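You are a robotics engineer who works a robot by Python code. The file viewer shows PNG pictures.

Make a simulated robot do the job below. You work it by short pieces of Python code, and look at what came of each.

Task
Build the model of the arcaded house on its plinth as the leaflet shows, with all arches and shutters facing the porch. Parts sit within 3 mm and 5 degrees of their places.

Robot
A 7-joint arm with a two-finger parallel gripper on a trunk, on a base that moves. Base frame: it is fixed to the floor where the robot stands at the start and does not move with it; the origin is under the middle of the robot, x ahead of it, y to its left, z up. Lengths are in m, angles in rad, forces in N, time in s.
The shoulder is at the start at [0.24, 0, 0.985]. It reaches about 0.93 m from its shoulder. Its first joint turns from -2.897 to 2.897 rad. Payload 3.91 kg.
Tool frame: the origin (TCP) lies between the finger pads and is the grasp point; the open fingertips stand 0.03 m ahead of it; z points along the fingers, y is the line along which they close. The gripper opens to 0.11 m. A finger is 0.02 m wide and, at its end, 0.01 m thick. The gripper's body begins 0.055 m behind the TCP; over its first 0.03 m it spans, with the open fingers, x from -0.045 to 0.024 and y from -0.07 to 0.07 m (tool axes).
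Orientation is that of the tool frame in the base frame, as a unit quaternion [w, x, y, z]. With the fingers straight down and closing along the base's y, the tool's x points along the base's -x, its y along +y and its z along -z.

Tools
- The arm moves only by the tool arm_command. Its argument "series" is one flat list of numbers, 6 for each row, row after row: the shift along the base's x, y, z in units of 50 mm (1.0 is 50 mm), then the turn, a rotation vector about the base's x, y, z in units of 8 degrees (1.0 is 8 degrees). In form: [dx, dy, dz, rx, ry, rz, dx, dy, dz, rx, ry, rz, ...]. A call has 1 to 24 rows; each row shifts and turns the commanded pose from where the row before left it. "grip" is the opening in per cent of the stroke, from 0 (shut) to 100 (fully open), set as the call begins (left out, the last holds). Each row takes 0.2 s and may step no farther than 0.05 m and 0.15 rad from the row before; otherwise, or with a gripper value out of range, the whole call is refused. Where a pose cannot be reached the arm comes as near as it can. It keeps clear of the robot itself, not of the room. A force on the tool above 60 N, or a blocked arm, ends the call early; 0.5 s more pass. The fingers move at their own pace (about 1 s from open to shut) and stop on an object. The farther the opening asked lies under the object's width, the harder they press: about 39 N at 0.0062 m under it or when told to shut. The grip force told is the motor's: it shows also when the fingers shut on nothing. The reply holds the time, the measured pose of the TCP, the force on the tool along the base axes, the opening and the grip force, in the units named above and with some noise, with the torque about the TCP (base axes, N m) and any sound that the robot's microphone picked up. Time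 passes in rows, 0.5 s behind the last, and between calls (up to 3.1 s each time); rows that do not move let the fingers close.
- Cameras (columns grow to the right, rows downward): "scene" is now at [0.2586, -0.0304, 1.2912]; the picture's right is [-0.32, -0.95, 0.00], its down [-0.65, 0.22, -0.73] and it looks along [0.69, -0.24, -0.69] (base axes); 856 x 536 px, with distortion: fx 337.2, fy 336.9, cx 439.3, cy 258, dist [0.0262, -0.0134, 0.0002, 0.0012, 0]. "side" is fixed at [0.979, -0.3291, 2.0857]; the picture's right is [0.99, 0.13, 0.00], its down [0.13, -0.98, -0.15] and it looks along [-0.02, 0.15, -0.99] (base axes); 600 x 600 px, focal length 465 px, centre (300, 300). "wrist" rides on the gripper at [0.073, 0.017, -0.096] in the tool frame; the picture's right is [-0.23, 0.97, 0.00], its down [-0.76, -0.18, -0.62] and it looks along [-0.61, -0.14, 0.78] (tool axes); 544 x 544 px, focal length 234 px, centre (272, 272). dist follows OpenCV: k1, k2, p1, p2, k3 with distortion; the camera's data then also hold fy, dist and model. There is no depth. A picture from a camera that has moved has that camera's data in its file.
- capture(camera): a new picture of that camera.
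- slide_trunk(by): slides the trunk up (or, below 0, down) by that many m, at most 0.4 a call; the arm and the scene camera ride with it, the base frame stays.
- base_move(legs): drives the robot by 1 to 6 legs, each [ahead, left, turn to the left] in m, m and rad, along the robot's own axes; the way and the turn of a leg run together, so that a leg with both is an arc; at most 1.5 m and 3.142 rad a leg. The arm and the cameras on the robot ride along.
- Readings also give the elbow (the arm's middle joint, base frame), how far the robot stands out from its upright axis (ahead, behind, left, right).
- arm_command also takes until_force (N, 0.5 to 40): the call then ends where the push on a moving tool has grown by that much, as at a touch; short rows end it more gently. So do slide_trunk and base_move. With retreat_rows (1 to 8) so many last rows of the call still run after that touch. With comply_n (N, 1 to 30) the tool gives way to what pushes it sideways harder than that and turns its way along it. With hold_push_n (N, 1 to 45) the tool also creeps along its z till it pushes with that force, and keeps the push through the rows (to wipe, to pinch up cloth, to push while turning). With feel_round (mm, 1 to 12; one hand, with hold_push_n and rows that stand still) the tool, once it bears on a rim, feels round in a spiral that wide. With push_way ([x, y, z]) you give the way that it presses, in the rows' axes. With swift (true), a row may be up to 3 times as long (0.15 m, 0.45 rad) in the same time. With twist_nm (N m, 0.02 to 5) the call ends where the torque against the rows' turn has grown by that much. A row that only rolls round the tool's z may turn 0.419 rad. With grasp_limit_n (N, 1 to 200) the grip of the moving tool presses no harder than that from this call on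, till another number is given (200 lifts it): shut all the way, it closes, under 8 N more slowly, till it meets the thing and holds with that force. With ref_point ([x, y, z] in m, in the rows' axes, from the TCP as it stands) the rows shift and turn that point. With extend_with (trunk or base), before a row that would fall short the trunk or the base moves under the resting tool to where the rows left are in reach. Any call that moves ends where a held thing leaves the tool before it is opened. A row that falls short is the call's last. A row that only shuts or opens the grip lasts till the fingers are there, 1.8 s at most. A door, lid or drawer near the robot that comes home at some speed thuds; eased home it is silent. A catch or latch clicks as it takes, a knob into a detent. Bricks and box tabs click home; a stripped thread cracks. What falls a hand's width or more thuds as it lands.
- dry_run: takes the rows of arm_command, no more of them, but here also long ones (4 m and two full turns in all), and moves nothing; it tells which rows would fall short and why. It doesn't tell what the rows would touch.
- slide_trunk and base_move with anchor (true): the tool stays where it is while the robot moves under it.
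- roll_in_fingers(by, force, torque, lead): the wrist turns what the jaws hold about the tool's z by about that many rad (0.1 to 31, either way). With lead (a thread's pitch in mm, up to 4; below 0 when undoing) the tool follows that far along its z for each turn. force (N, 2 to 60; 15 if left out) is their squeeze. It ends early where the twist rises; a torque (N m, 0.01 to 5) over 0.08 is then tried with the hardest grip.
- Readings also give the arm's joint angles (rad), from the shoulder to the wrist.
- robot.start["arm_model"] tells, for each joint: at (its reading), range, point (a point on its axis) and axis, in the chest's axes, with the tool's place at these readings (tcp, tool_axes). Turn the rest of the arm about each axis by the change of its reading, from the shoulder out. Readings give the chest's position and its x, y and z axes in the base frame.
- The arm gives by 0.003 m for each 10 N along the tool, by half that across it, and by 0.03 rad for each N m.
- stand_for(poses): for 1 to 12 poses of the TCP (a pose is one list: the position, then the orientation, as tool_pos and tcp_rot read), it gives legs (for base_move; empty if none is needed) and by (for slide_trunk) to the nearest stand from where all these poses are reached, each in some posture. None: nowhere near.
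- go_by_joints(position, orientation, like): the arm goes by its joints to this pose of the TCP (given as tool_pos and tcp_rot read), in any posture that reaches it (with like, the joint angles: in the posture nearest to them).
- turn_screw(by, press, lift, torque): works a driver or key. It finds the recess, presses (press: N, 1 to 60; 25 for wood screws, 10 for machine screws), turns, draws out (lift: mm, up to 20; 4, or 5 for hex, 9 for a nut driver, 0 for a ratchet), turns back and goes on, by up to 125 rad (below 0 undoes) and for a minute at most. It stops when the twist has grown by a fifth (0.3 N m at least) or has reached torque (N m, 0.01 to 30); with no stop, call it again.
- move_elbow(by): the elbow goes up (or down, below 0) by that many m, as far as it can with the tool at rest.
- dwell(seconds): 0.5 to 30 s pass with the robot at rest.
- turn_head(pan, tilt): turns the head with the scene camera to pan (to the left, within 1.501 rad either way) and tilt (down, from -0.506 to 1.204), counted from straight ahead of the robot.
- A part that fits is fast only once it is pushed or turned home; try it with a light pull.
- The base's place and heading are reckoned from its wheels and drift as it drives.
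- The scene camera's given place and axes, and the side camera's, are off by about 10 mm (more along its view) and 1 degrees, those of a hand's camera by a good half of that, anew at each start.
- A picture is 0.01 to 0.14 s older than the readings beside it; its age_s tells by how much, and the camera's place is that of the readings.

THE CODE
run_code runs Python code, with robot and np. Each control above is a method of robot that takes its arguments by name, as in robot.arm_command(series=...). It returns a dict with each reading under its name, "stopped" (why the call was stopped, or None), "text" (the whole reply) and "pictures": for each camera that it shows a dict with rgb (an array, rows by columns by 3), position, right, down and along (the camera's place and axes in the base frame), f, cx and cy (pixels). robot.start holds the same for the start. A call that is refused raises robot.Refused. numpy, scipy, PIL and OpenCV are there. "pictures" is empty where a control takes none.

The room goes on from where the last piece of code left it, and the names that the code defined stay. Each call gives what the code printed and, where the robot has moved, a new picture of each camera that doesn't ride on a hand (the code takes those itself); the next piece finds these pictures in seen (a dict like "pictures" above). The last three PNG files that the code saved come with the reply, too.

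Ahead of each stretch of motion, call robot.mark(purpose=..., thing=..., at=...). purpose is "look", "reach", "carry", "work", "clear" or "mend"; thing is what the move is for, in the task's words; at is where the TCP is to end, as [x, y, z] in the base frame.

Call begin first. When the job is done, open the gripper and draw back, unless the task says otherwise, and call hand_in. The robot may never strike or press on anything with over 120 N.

Request:
begin()

```text
The code runs in /workdir/runs/start0.
time: 0.0
tool_pos: [0.5547, -0.0282, 1.0894]
tcp_rot: [0.001, 0.0, 1.0, 0.0]
force: [-0.5, 0.8, 0.2]
wrist_torque: [0.0, 0.0, -0.01]
gripper_width: 0.1098
finger_force: 0.1
joint angles: [1.232, 1.944, -0.874, 2.021, -0.883, 1.96, -2.073]
elbow: [0.375, -0.3006, 1.1384]
trunk travel left (down, up): [-0.5, 0.182]
robot x, y, heading: [-0.0031, 0.0029, 0.001]
stands out: [0.604, 0.34, 0.34, 0.367]
chest position: [0.1399, -0.0006, 0.984]
chest axes: [[1.0, 0.0, 0.0], [0.0, 1.0, 0.0], [0.0, 0.0, 1.0]]
head pan, tilt: [-0.33, 0.756]
at 0 s; pictures: scene, side
```

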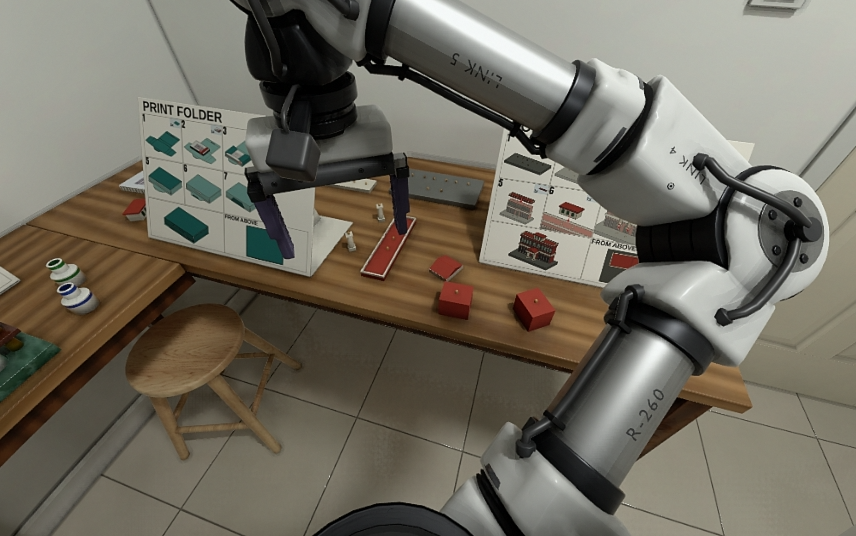

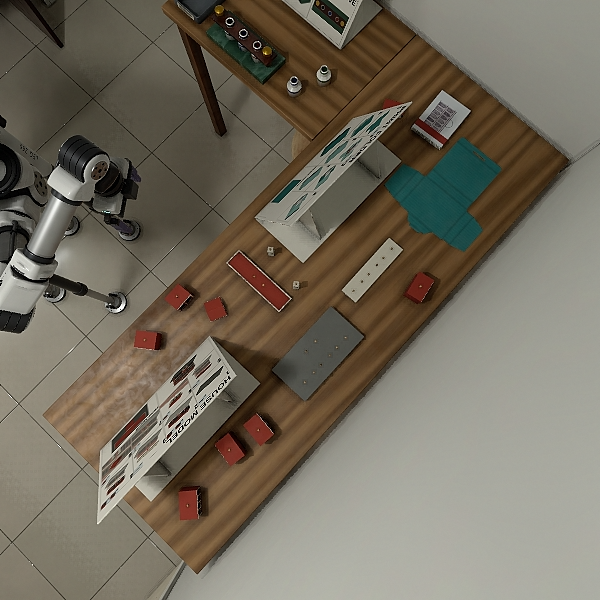

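```python
import numpy as np, cv2
from PIL import Image
print(robot.start.keys())
for k,v in robot.start.items():
    if k not in('pictures',): print(k,':',v)
for c,p in robot.start['pictures'].items():
    print(c,{k:v for k,v in p.items() if k!='rgb'})
def save(rgb,name,box=None,s=1):
    im=Image.fromarray(rgb)
    if box: im=im.crop(box)
    im=im.resize((int(im.width*s),int(im.height*s)),Image.LANCZOS)
    im.save(name)
P=robot.start['pictures']
save(P['side']['rgb'],'a.png',(80,180,460,560),3)
save(P['scene']['rgb'],'b.png',(300,110,700,350),3.5)
w=robot.capture(camera='wrist')
print(w.keys()); print(w['text'])
save(w['pictures']['wrist']['rgb'],'c.png',None,2)
```

```text
dict_keys(['stopped', 'text', 'time', 'tool_pos', 'tcp_rot', 'force', 'wrist_torque', 'gripper_width', 'finger_force', 'joint angles', 'elbow', 'trunk travel left (down, up)', 'robot x, y, heading', 'stands out', 'chest position', 'chest axes', 'head pan, tilt', 'pictures', 'arm_model'])
stopped : None
text : time: 0.0
tool_pos: [0.5547, -0.0282, 1.0894]
tcp_rot: [0.001, 0.0, 1.0, 0.0]
force: [-0.5, 0.8, 0.2]
wrist_torque: [0.0, 0.0, -0.01]
gripper_width: 0.1098
finger_force: 0.1
joint angles: [1.232, 1.944, -0.874, 2.021, -0.883, 1.96, -2.073]
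elbow: [0.375, -0.3006, 1.1384]
trunk travel left (down, up): [-0.5, 0.182]
robot x, y, heading: [-0.0031, 0.0029, 0.001]
stands out: [0.604, 0.34, 0.34, 0.367]
chest position: [0.1399, -0.0006, 0.984]
chest axes: [[1.0, 0.0, 0.0], [0.0, 1.0, 0.0], [0.0, 0.0, 1.0]]
head pan, tilt: [-0.33, 0.756]
time : 0.0
tool_pos : [0.5547, -0.0282, 1.0894]
tcp_rot : [0.001, 0.0, 1.0, 0.0]
force : [-0.5, 0.8, 0.2]
wrist_torque : [0.0, 0.0, -0.01]
gripper_width : 0.1098
finger_force : 0.1
joint angles : [1.232, 1.944, -0.874, 2.021, -0.883, 1.96, -2.073]
elbow : [0.375, -0.3006, 1.1384]
trunk travel left (down, up) : [-0.5, 0.182]
robot x, y, heading : [-0.0031, 0.0029, 0.001]
stands out : [0.604, 0.34, 0.34, 0.367]
chest position : [0.1399, -0.0006, 0.984]
chest axes : [[1.0, 0.0, 0.0], [0.0, 1.0, 0.0], [0.0, 0.0, 1.0]]
head pan, tilt : [-0.33, 0.756]
arm_model : {'at': [1.23185, 1.94412, -0.87371, 2.02127, -0.88226, 1.95966, -2.07397], 'range': [[-2.86234, 2.86234], [-1.15192, 2.16421], [-2.56563, 2.56563], [0.03491, 2.56563], [-2.86234, 2.86234], [-2.00713, 2.00713], [-3.00197, 3.00197]], 'point': [[0.1, 0.0, 0.1], [0.1, 0.0, 0.0], [0.1334, -0.0948, 0.0394], [0.2342, -0.2993, 0.1524], [0.3053, -0.2265, 0.2169], [0.4145, -0.0281, 0.3097], [0.4146, -0.0281, 0.2397]], 'axis': [[0.0, 0.0, -1.0], [-0.9431, -0.3325, 0.0], [0.3096, -0.8781, 0.3648], [-0.6985, 0.0503, 0.7138], [0.446, 0.8107, 0.3793], [-0.8759, 0.4824, -0.0011], [0.001, -0.0004, -1.0]], 'slides': [False, False, False, False, False, False, False], 'tcp': [0.4147, -0.0281, 0.1047], 'tool_axes': [[-1.0, 0.0002, -0.001], [0.0002, 1.0, -0.0004], [0.001, -0.0004, -1.0]]}
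scene {'position': array([ 0.2586, -0.0304,  1.2912]), 'right': array([-0.3246, -0.9459,  0.    ]), 'down': array([-0.6486,  0.2226, -0.7278]), 'along': array([ 0.6884, -0.2362, -0.6858]), 'f': 337.2, 'cx': 439.3, 'cy': 258.0, 'fy': 336.9, 'dist': array([ 0.0262, -0.0134,  0.0002,  0.0012,  0.    ]), 'model': 'radial', 'age_s': 0.038}
wrist {'position': array([ 0.4829, -0.0126,  1.1858]), 'right': array([ 2.263e-01,  9.740e-01, -1.000e-04]), 'down': array([ 0.7613, -0.1768,  0.6238]), 'along': array([ 0.6076, -0.1412, -0.7816]), 'f': 234.5, 'cx': 272.0, 'cy': 272.0, 'age_s': 0.043}
side {'position': array([ 0.979 , -0.3291,  2.0857]), 'right': array([0.9914, 0.1306, 0.    ]), 'down': array([ 0.1291, -0.9796, -0.1539]), 'along': array([-0.0201,  0.1526, -0.9881]), 'f': 464.9, 'cx': 300.0, 'cy': 300.0, 'age_s': 0.042}
dict_keys(['stopped', 'text', 'taken', 'pictures'])
taken
at 0 s; pictures: a.png, b.png, c.png
```

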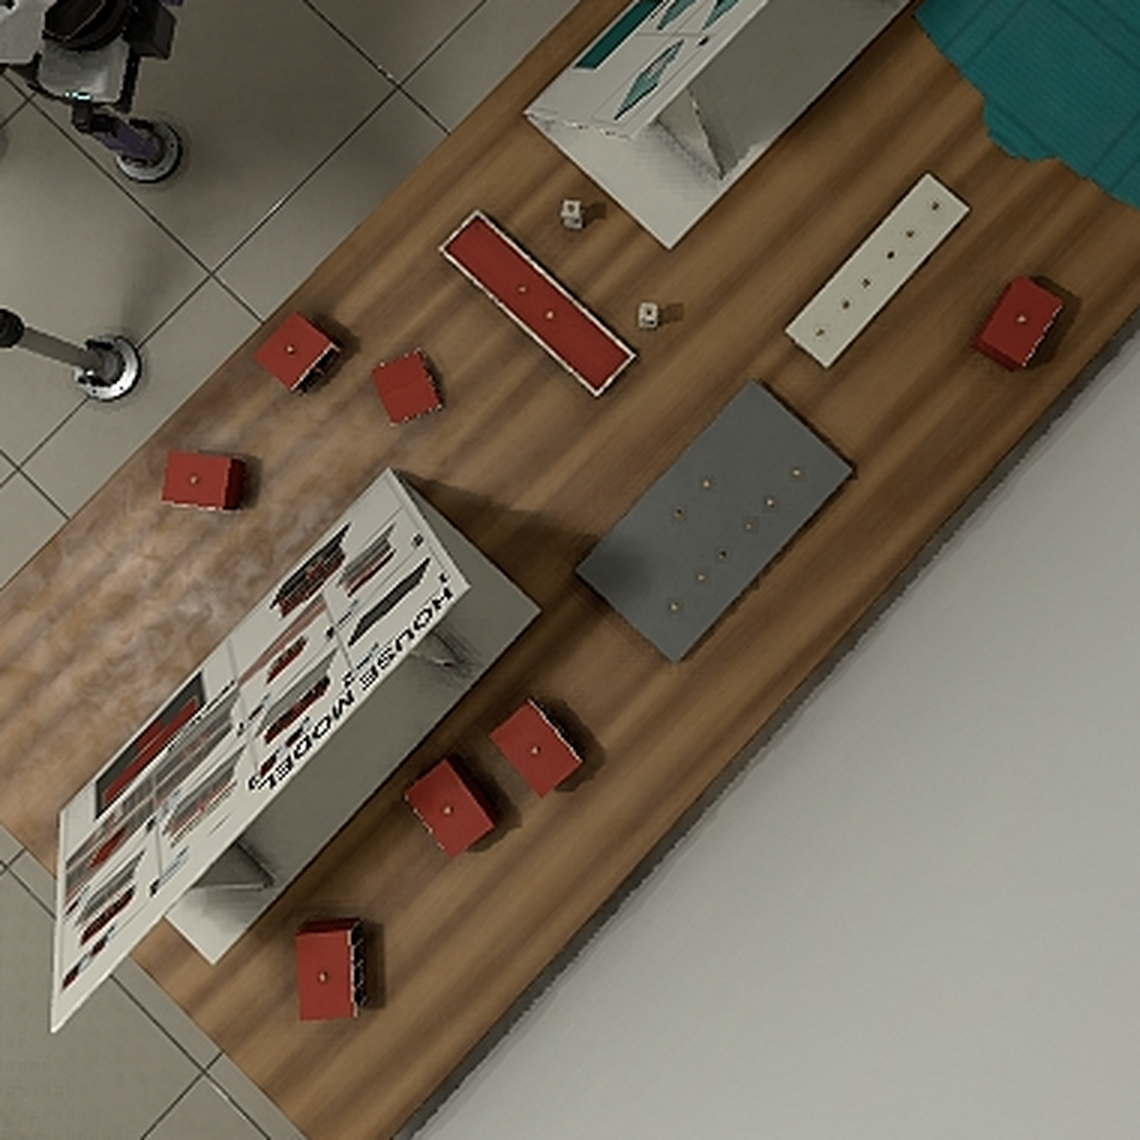

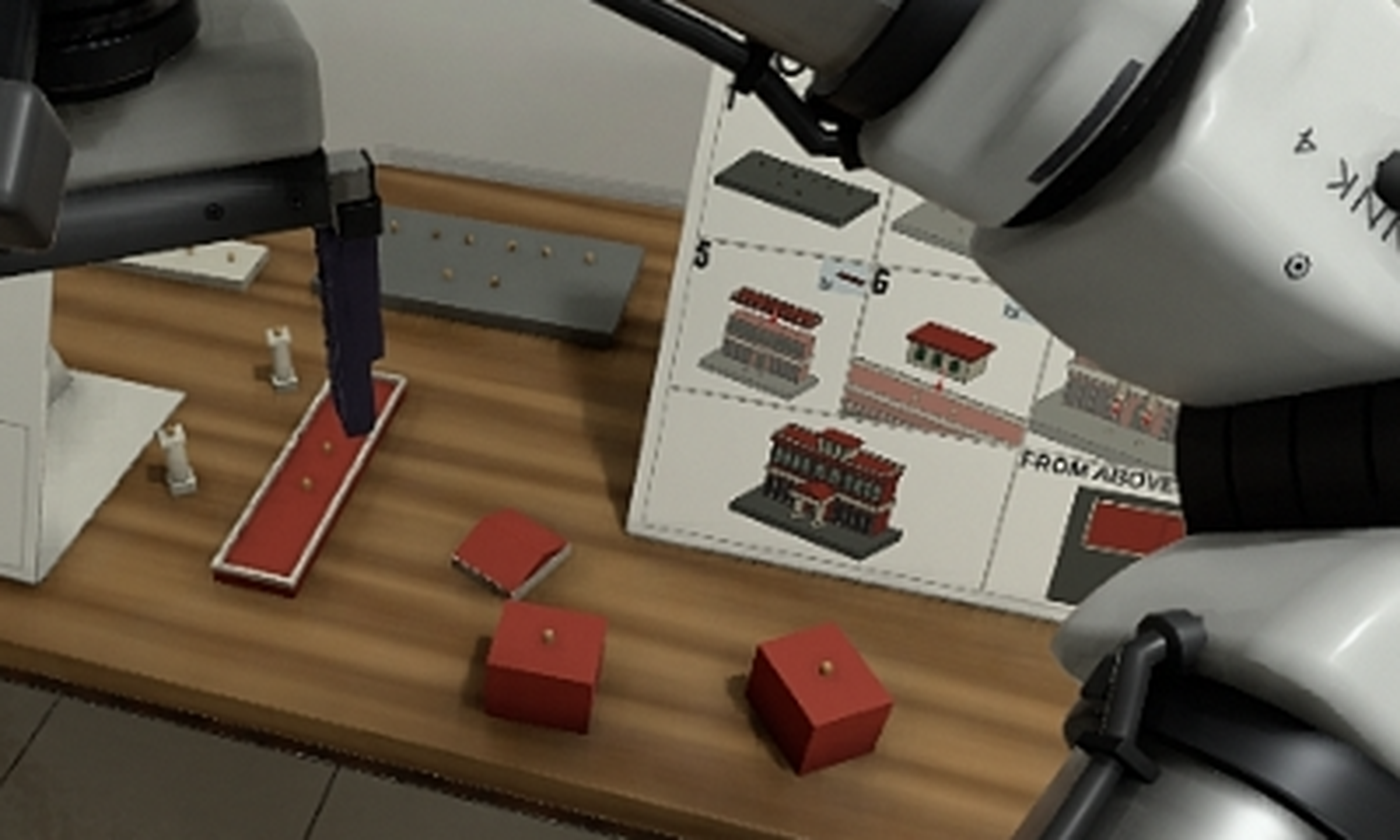

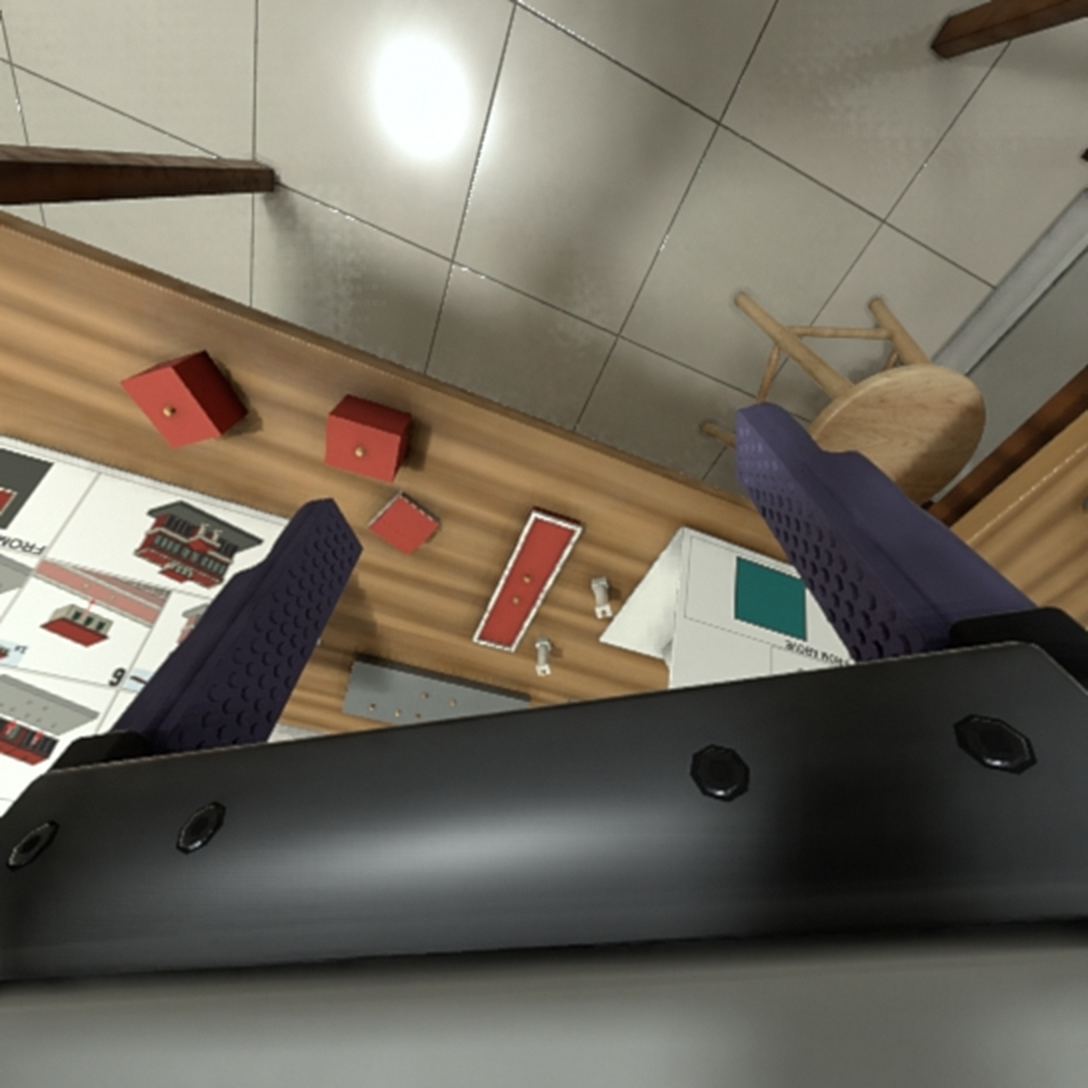

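```python
from scipy.spatial.transform import Rotation as Rot
np.set_printoptions(precision=4,suppress=True,linewidth=160)
def camR(p): return np.array([p['right'],p['down'],p['along']]) # rows
def ray(p,u,v):
    if 'dist' in p:
        K=np.array([[p['f'],0,p['cx']],[0,p.get('fy',p['f']),p['cy']],[0,0,1]])
        x,y=cv2.undistortPoints(np.array([[[u,v]]],float),K,np.array(p['dist'])).ravel()
    else:
        x=(u-p['cx'])/p['f']; y=(v-p['cy'])/p['f']
    d=camR(p).T@np.array([x,y,1.]); return np.array(p['position']),d/np.linalg.norm(d)
def onz(p,u,v,z):
    o,d=ray(p,u,v); return o+d*(z-o[2])/d[2]
def proj(p,X):
    X=np.atleast_2d(X); c=(X-p['position'])@camR(p).T
    x=c[:,0]/c[:,2]; y=c[:,1]/c[:,2]
    if 'dist' in p:
        k1,k2,p1,p2,k3=p['dist']; r2=x*x+y*y; g=1+k1*r2+k2*r2**2+k3*r2**3
        x,y=x*g+2*p1*x*y+p2*(r2+2*x*x), y*g+p1*(r2+2*y*y)+2*p2*x*y
    return np.c_[p['cx']+p['f']*x,p['cy']+p.get('fy',p['f'])*y]
def tri(obs):
    A=np.zeros((3,3));b=np.zeros(3);rs=[]
    for p,u,v in obs:
        o,d=ray(p,u,v);M=np.eye(3)-np.outer(d,d);A+=M;b+=M@o;rs.append((o,M))
    X=np.linalg.solve(A,b); return X,[round(float(np.linalg.norm(M@(X-o))),4) for o,M in rs]
S=P['side'];C=P['scene'];W=w['pictures']['wrist']
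sd=lambda x,y:(S,80+x/3,180+y/3)
sc=lambda x,y:(C,300+x/3.5,110+y/3.5)
wr=lambda x,y:(W,x/2,y/2)
print('blkA peg',tri([sd(291,350),sc(548,636),wr(360,452)]))
print('blkB peg',tri([sd(194,480),sc(826,668),wr(169,411)]))
print('roof peg',tri([sd(522,290),sc(307,483),wr(527,579)]))
print('roof peg',tri([sd(550,316),sc(327,446),wr(516,601)]))
print('plinth peg',tri([sd(679,514),sc(494,281),wr(424,695)]))
print('plinth peg',tri([sd(707,484),sc(447,273),wr(453,703)]))
print('leaflet corner',tri([sd(390,468),sc(627,533)]))
print('table corner',tri([(S,43,416),(C,751,404)]))
save(S['rgb'],'a.png',(340,60,520,240),6)
save(C['rgb'],'b.png',(90,150,250,270),6)
save(S['rgb'],'c.png',None,2)
```

```text
blkA peg (array([ 0.6185, -0.1824,  0.8516]), [0.0115, 0.0066, 0.0095])
blkB peg (array([ 0.5549, -0.3034,  0.8533]), [0.0069, 0.0063, 0.0082])
roof peg (array([ 0.813 , -0.098 ,  0.8135]), [0.0145, 0.0074, 0.0103])
roof peg (array([ 0.8422, -0.1183,  0.8143]), [0.0137, 0.0068, 0.0101])
plinth peg (array([ 0.9825, -0.2819,  0.8193]), [0.0126, 0.0053, 0.0112])
plinth peg (array([ 1.0053, -0.2513,  0.82  ]), [0.0116, 0.0065, 0.0098])
leaflet corner (array([ 0.716 , -0.2688,  0.7987]), [0.0066, 0.0066])
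table corner (array([ 0.3124, -0.5313,  0.7985]), [0.0057, 0.0057])
at 0 s; pictures: a.png, b.png, c.png
```

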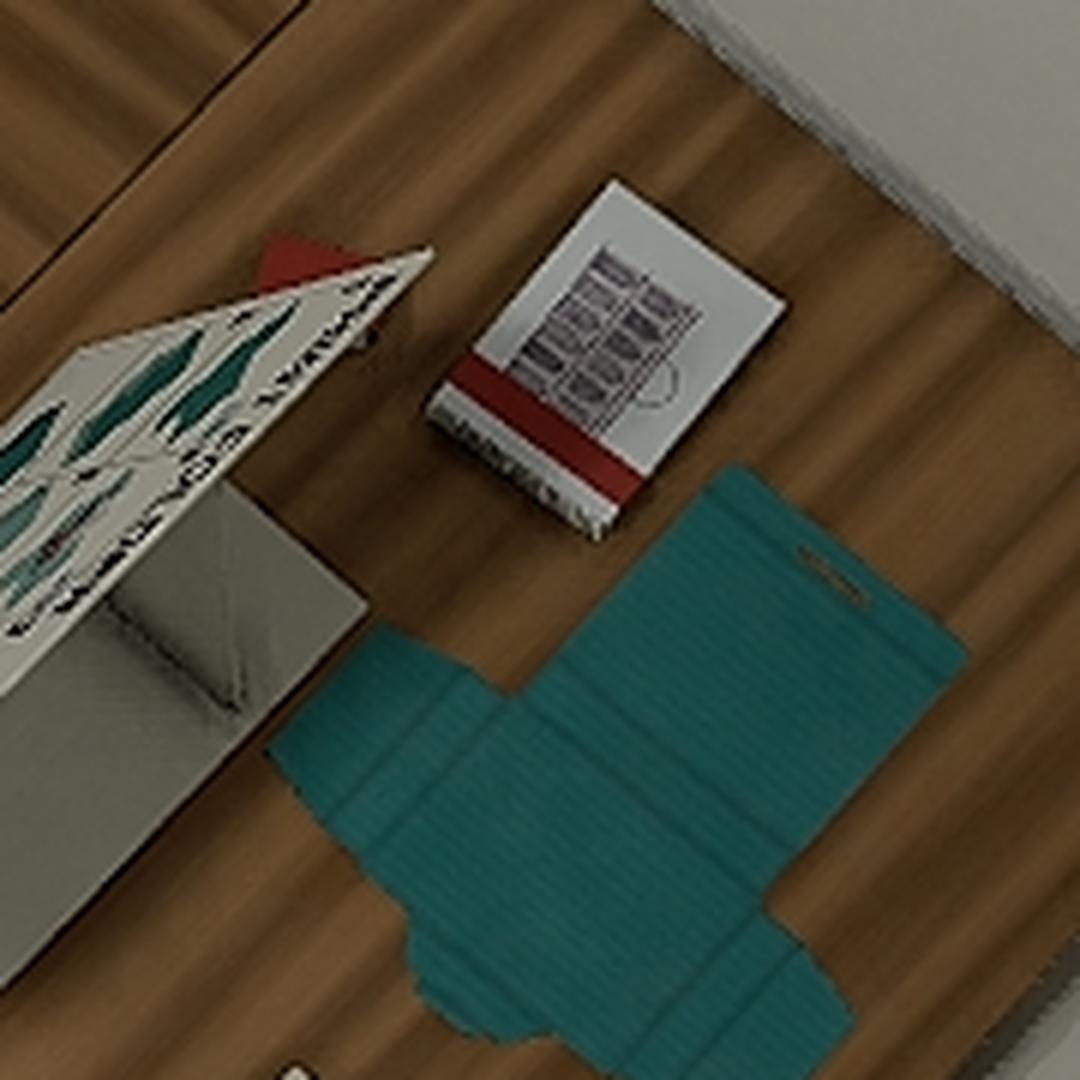

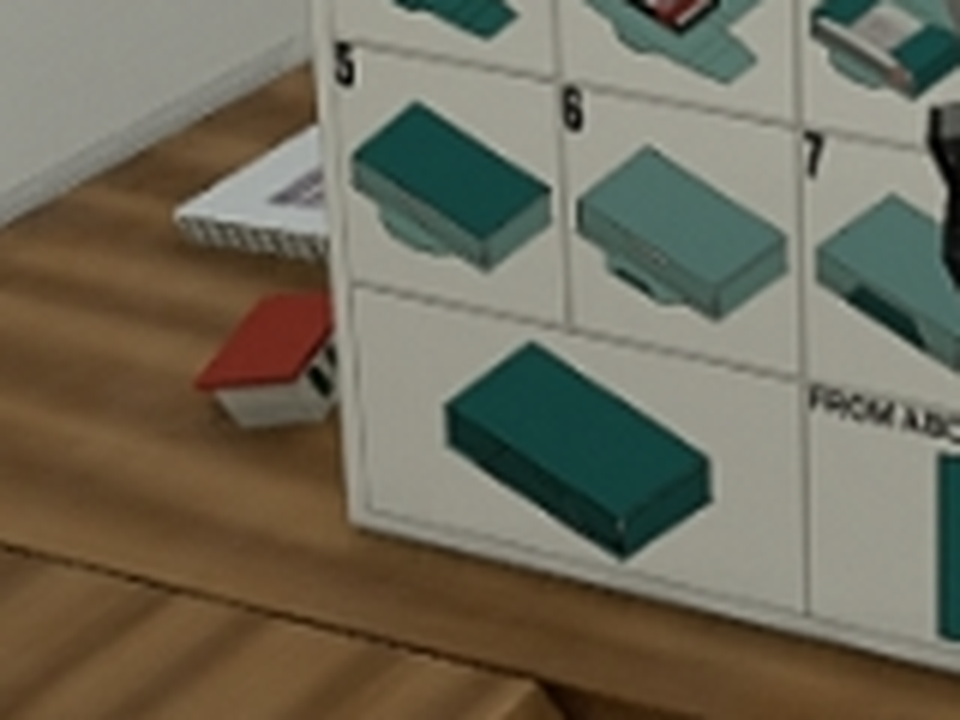

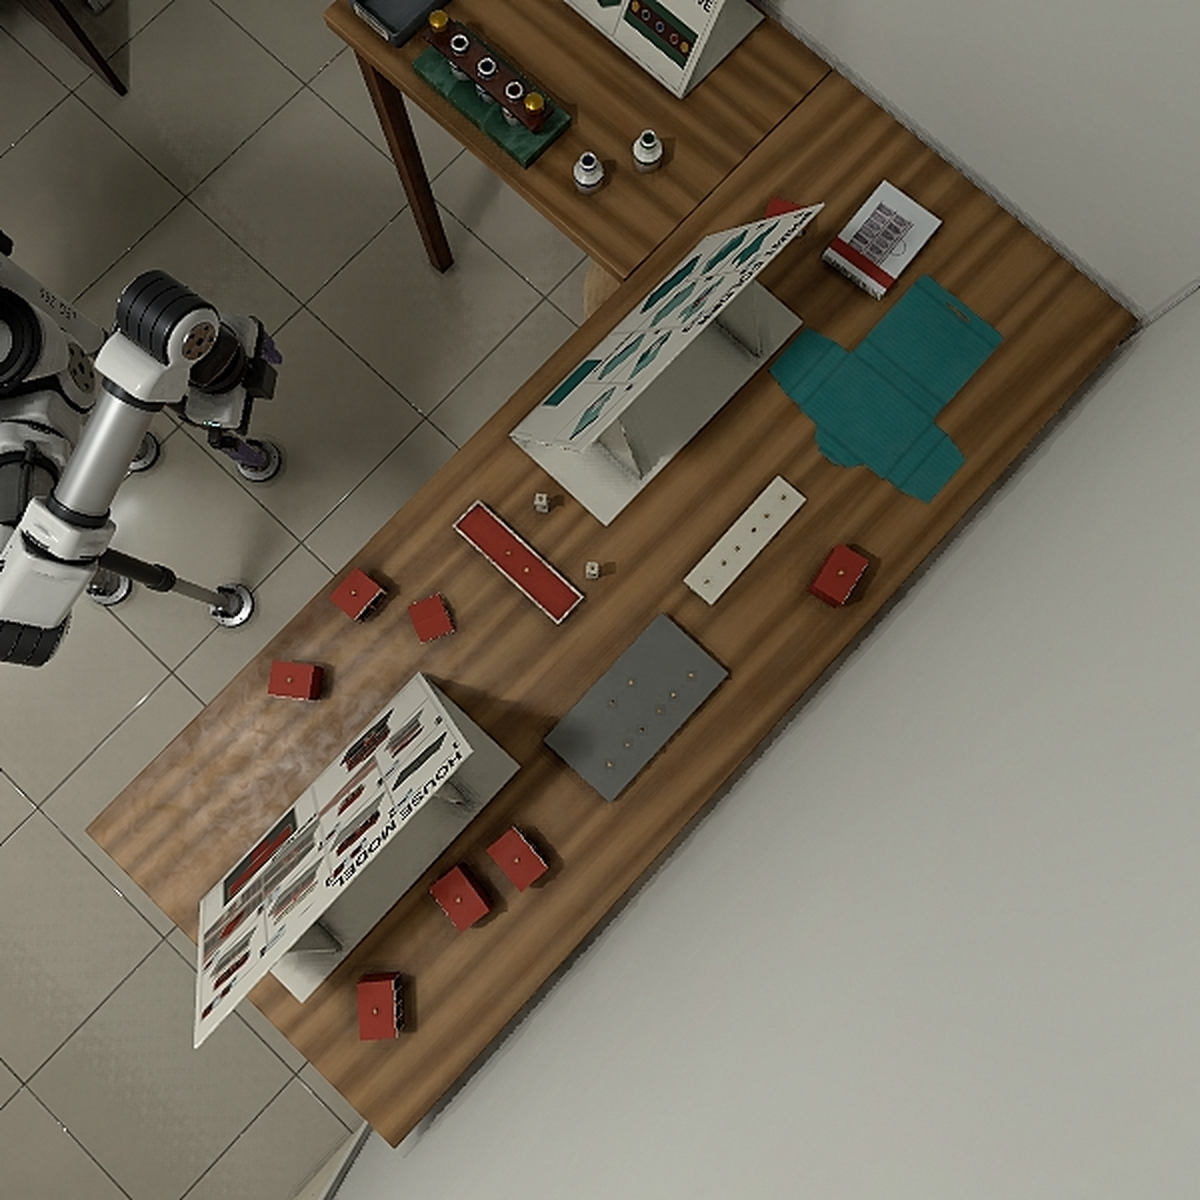

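```python
ZT=0.797
s2=lambda x,y,z=ZT: onz(S,x/2,y/2,z)
c0=s2(86,831); c1=s2(836,68); c2=s2(1141,321); c3=s2(397,1146)
print(c0,c1,c2,c3)
e=(c1-c0)[:2]; print(np.linalg.norm(e),np.degrees(np.arctan2(e[1],e[0])))
e2=(c2-c3)[:2]; print(np.linalg.norm(e2),np.degrees(np.arctan2(e2[1],e2[0])), np.linalg.norm(c3-c0))
ang=np.arctan2(e[1],e[0])-np.pi/2
def T(X): 
    d=np.array(X)[:2]-c0[:2]; return np.array([d[0]*np.cos(ang)+d[1]*np.sin(ang),-d[0]*np.sin(ang)+d[1]*np.cos(ang),X[2]])
print('robot',T([0,0,0]),np.degrees(ang))
items={'A':(354,593,.85),'B':(289,680,.85),'C':(517,860,.86),'D':(458,900,.86),'E':(375,1011,.86),'F':(841,573,.85),'porch':(431,618,.81),'col1':(541,499,.84),'col2':(592,569,.84),'roof':(518,562,.81),'slab':(745,540,.81),'plinth':(636,707,.81),'lantern':(785,215,.83),
'L1a':(420,673,ZT),'L1b':(520,767,ZT),'L1c':(303,1002,ZT),'L1d':(199,901,ZT),'L2a':(510,436,ZT),'L2b':(606,525,ZT),'L2c':(803,321,ZT),'L2d':(705,236,ZT),'tab2corner':(626,279,ZT),'tab2c2':(325,14,ZT),'book':(883,240,.81)}
for k,(x,y,z) in items.items(): X=s2(x,y,z); print(k,X,T(X))
X,r=tri([(S,823/2,204/2),(C,139,97)]);print('L2 top left',X,r,T(X))
X,r=tri([(S,195/2,1047/2),(C,755,143)]);print('L1 top right',X,r,T(X))
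X,r=tri([(S,340+275/6,60+235/6),(C,90+197/6,150+385/6)]);print('lantern corner?',X,r,T(X))
for (x,y) in [(440,270),(125,93)]: print('leg',T(s2(x,y,0)))
for (u,v) in [(182,456),(277,450),(299,367)]: print('stool leg',T(onz(C,u,v,0)))
print('stool', T(onz(C,185,350,0.45)))
print('table leg', T(onz(W,272/2,178/2,0)))
for (x,y) in [(233,604),(258,458),(108,585),(140,450)]: print('robot foot',s2(x,y,0))
```

```text
[ 0.3059 -0.5337  0.797 ] [1.2048 0.7394 0.797 ] [1.6877 0.3858 0.797 ] [ 0.7869 -0.8682  0.797 ]
1.5584571598634462 54.776305425450296
1.5440056262545658 54.30945421804689 0.5858995341236555
robot [-0.5577  0.2596  0.    ] -35.223694574549704
A [ 0.6242 -0.1721  0.85  ] [0.0514 0.479  0.85  ]
B [ 0.5587 -0.2987  0.85  ] [0.071  0.3378 0.85  ]
C [ 0.8928 -0.4872  0.86  ] [0.4526 0.3766 0.86  ]
D [ 0.8256 -0.5457  0.86  ] [0.4315 0.29   0.86  ]
E [ 0.7435 -0.6912  0.86  ] [0.4483 0.1237 0.86  ]
F [ 1.2719 -0.0591  0.85  ] [0.5154 0.9448 0.85  ]
porch [ 0.7244 -0.1876  0.81  ] [0.1423 0.5241 0.81  ]
col1 [ 0.8546 -0.0076  0.84  ] [0.1448 0.7463 0.84  ]
col2 [ 0.9373 -0.0957  0.84  ] [0.2632 0.722  0.84  ]
roof [ 0.8324 -0.0938  0.81  ] [0.1764 0.6631 0.81  ]
slab [ 1.1436 -0.0211  0.81  ] [0.3886 0.9019 0.81  ]
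plinth [ 1.021  -0.2721  0.81  ] [0.4333 0.6262 0.81  ]
lantern [1.147  0.4645 0.83  ] [0.1114 1.3006 0.83  ]
L1a [ 0.7189 -0.2642  0.797 ] [0.1819 0.4584 0.797 ]
L1b [ 0.8747 -0.373   0.797 ] [0.3719 0.4594 0.797 ]
L1c [ 0.6357 -0.7111  0.797 ] [0.3717 0.0453 0.797 ]
L1d [ 0.4751 -0.6033  0.797 ] [0.1783 0.0407 0.797 ]
L2a [0.7928 0.0903 0.797 ] [0.0379 0.7906 0.797 ]
L2b [ 0.9471 -0.0221  0.797 ] [0.2287 0.7878 0.797 ]
L2c [1.1946 0.3209 0.797 ] [0.2331 1.2107 0.797 ]
L2d [1.0364 0.436  0.797 ] [0.0375 1.2135 0.797 ]
tab2corner [0.9281 0.3524 0.797 ] [-0.0028  1.0828  0.797 ]
tab2c2 [0.4082 0.7286 0.797 ] [-0.6445  1.0902  0.797 ]
book [1.2973 0.4563 0.81  ] [0.2389 1.3806 0.81  ]
L2 top left [1.1617 0.3279 1.0561] [0.0118, 0.0118] [0.2022 1.1975 1.0561]
L1 top right [ 0.5985 -0.6956  1.0445] [0.0019, 0.0019] [0.3324 0.0365 1.0445]
lantern corner? [1.1282 0.4803 0.8175] [0.0137, 0.0137] [0.0869 1.3027 0.8175]
leg [-0.6156  1.1227  0.    ]
leg [-1.518   0.9295  0.    ]
stool leg [-0.2075  1.3363  0.    ]
stool leg [-0.1015  1.0361  0.    ]
stool leg [ 0.1913  1.1416 -0.    ]
stool [-0.0326  1.2131  0.45  ]
table leg [0.0604 0.0304 0.    ]
robot foot [ 0.1123 -0.1248  0.    ]
robot foot [0.1044 0.2205 0.    ]
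robot foot [-0.1781 -0.119   0.    ]
robot foot [-0.1716  0.2036  0.    ]
at 0 s; pictures: none, as the robot has not moved
```

```python
def avg(cam,n=8):
    ps=[robot.capture(camera=cam)['pictures'][cam] for i in range(n)]
    p=dict(ps[-1]); p['rgb']=np.clip(np.mean([q['rgb'].astype(float) for q in ps],0)+.5,0,255).astype(np.uint8)
    for k in('position','right','down','along'): p[k]=np.mean([q[k] for q in ps],0)
    p['sd']=np.std([q['position'] for q in ps],0)
    return p
S0=avg('side');C0=avg('scene');W0=avg('wrist')
print(W0['sd'],C0['sd'])
save(S0['rgb'],'a.png',(0,90,200,360),4.5)
save(S0['rgb'],'b.png',(160,390,300,530),8)
save(S0['rgb'],'c.png',(120,230,320,370),6)
import time
print([m for m in dir(robot) if not m.startswith('_')])
```

```text
[0. 0. 0.] [0. 0. 0.]
['Refused', 'start']
at 0 s; pictures: a.png, b.png, c.png
```

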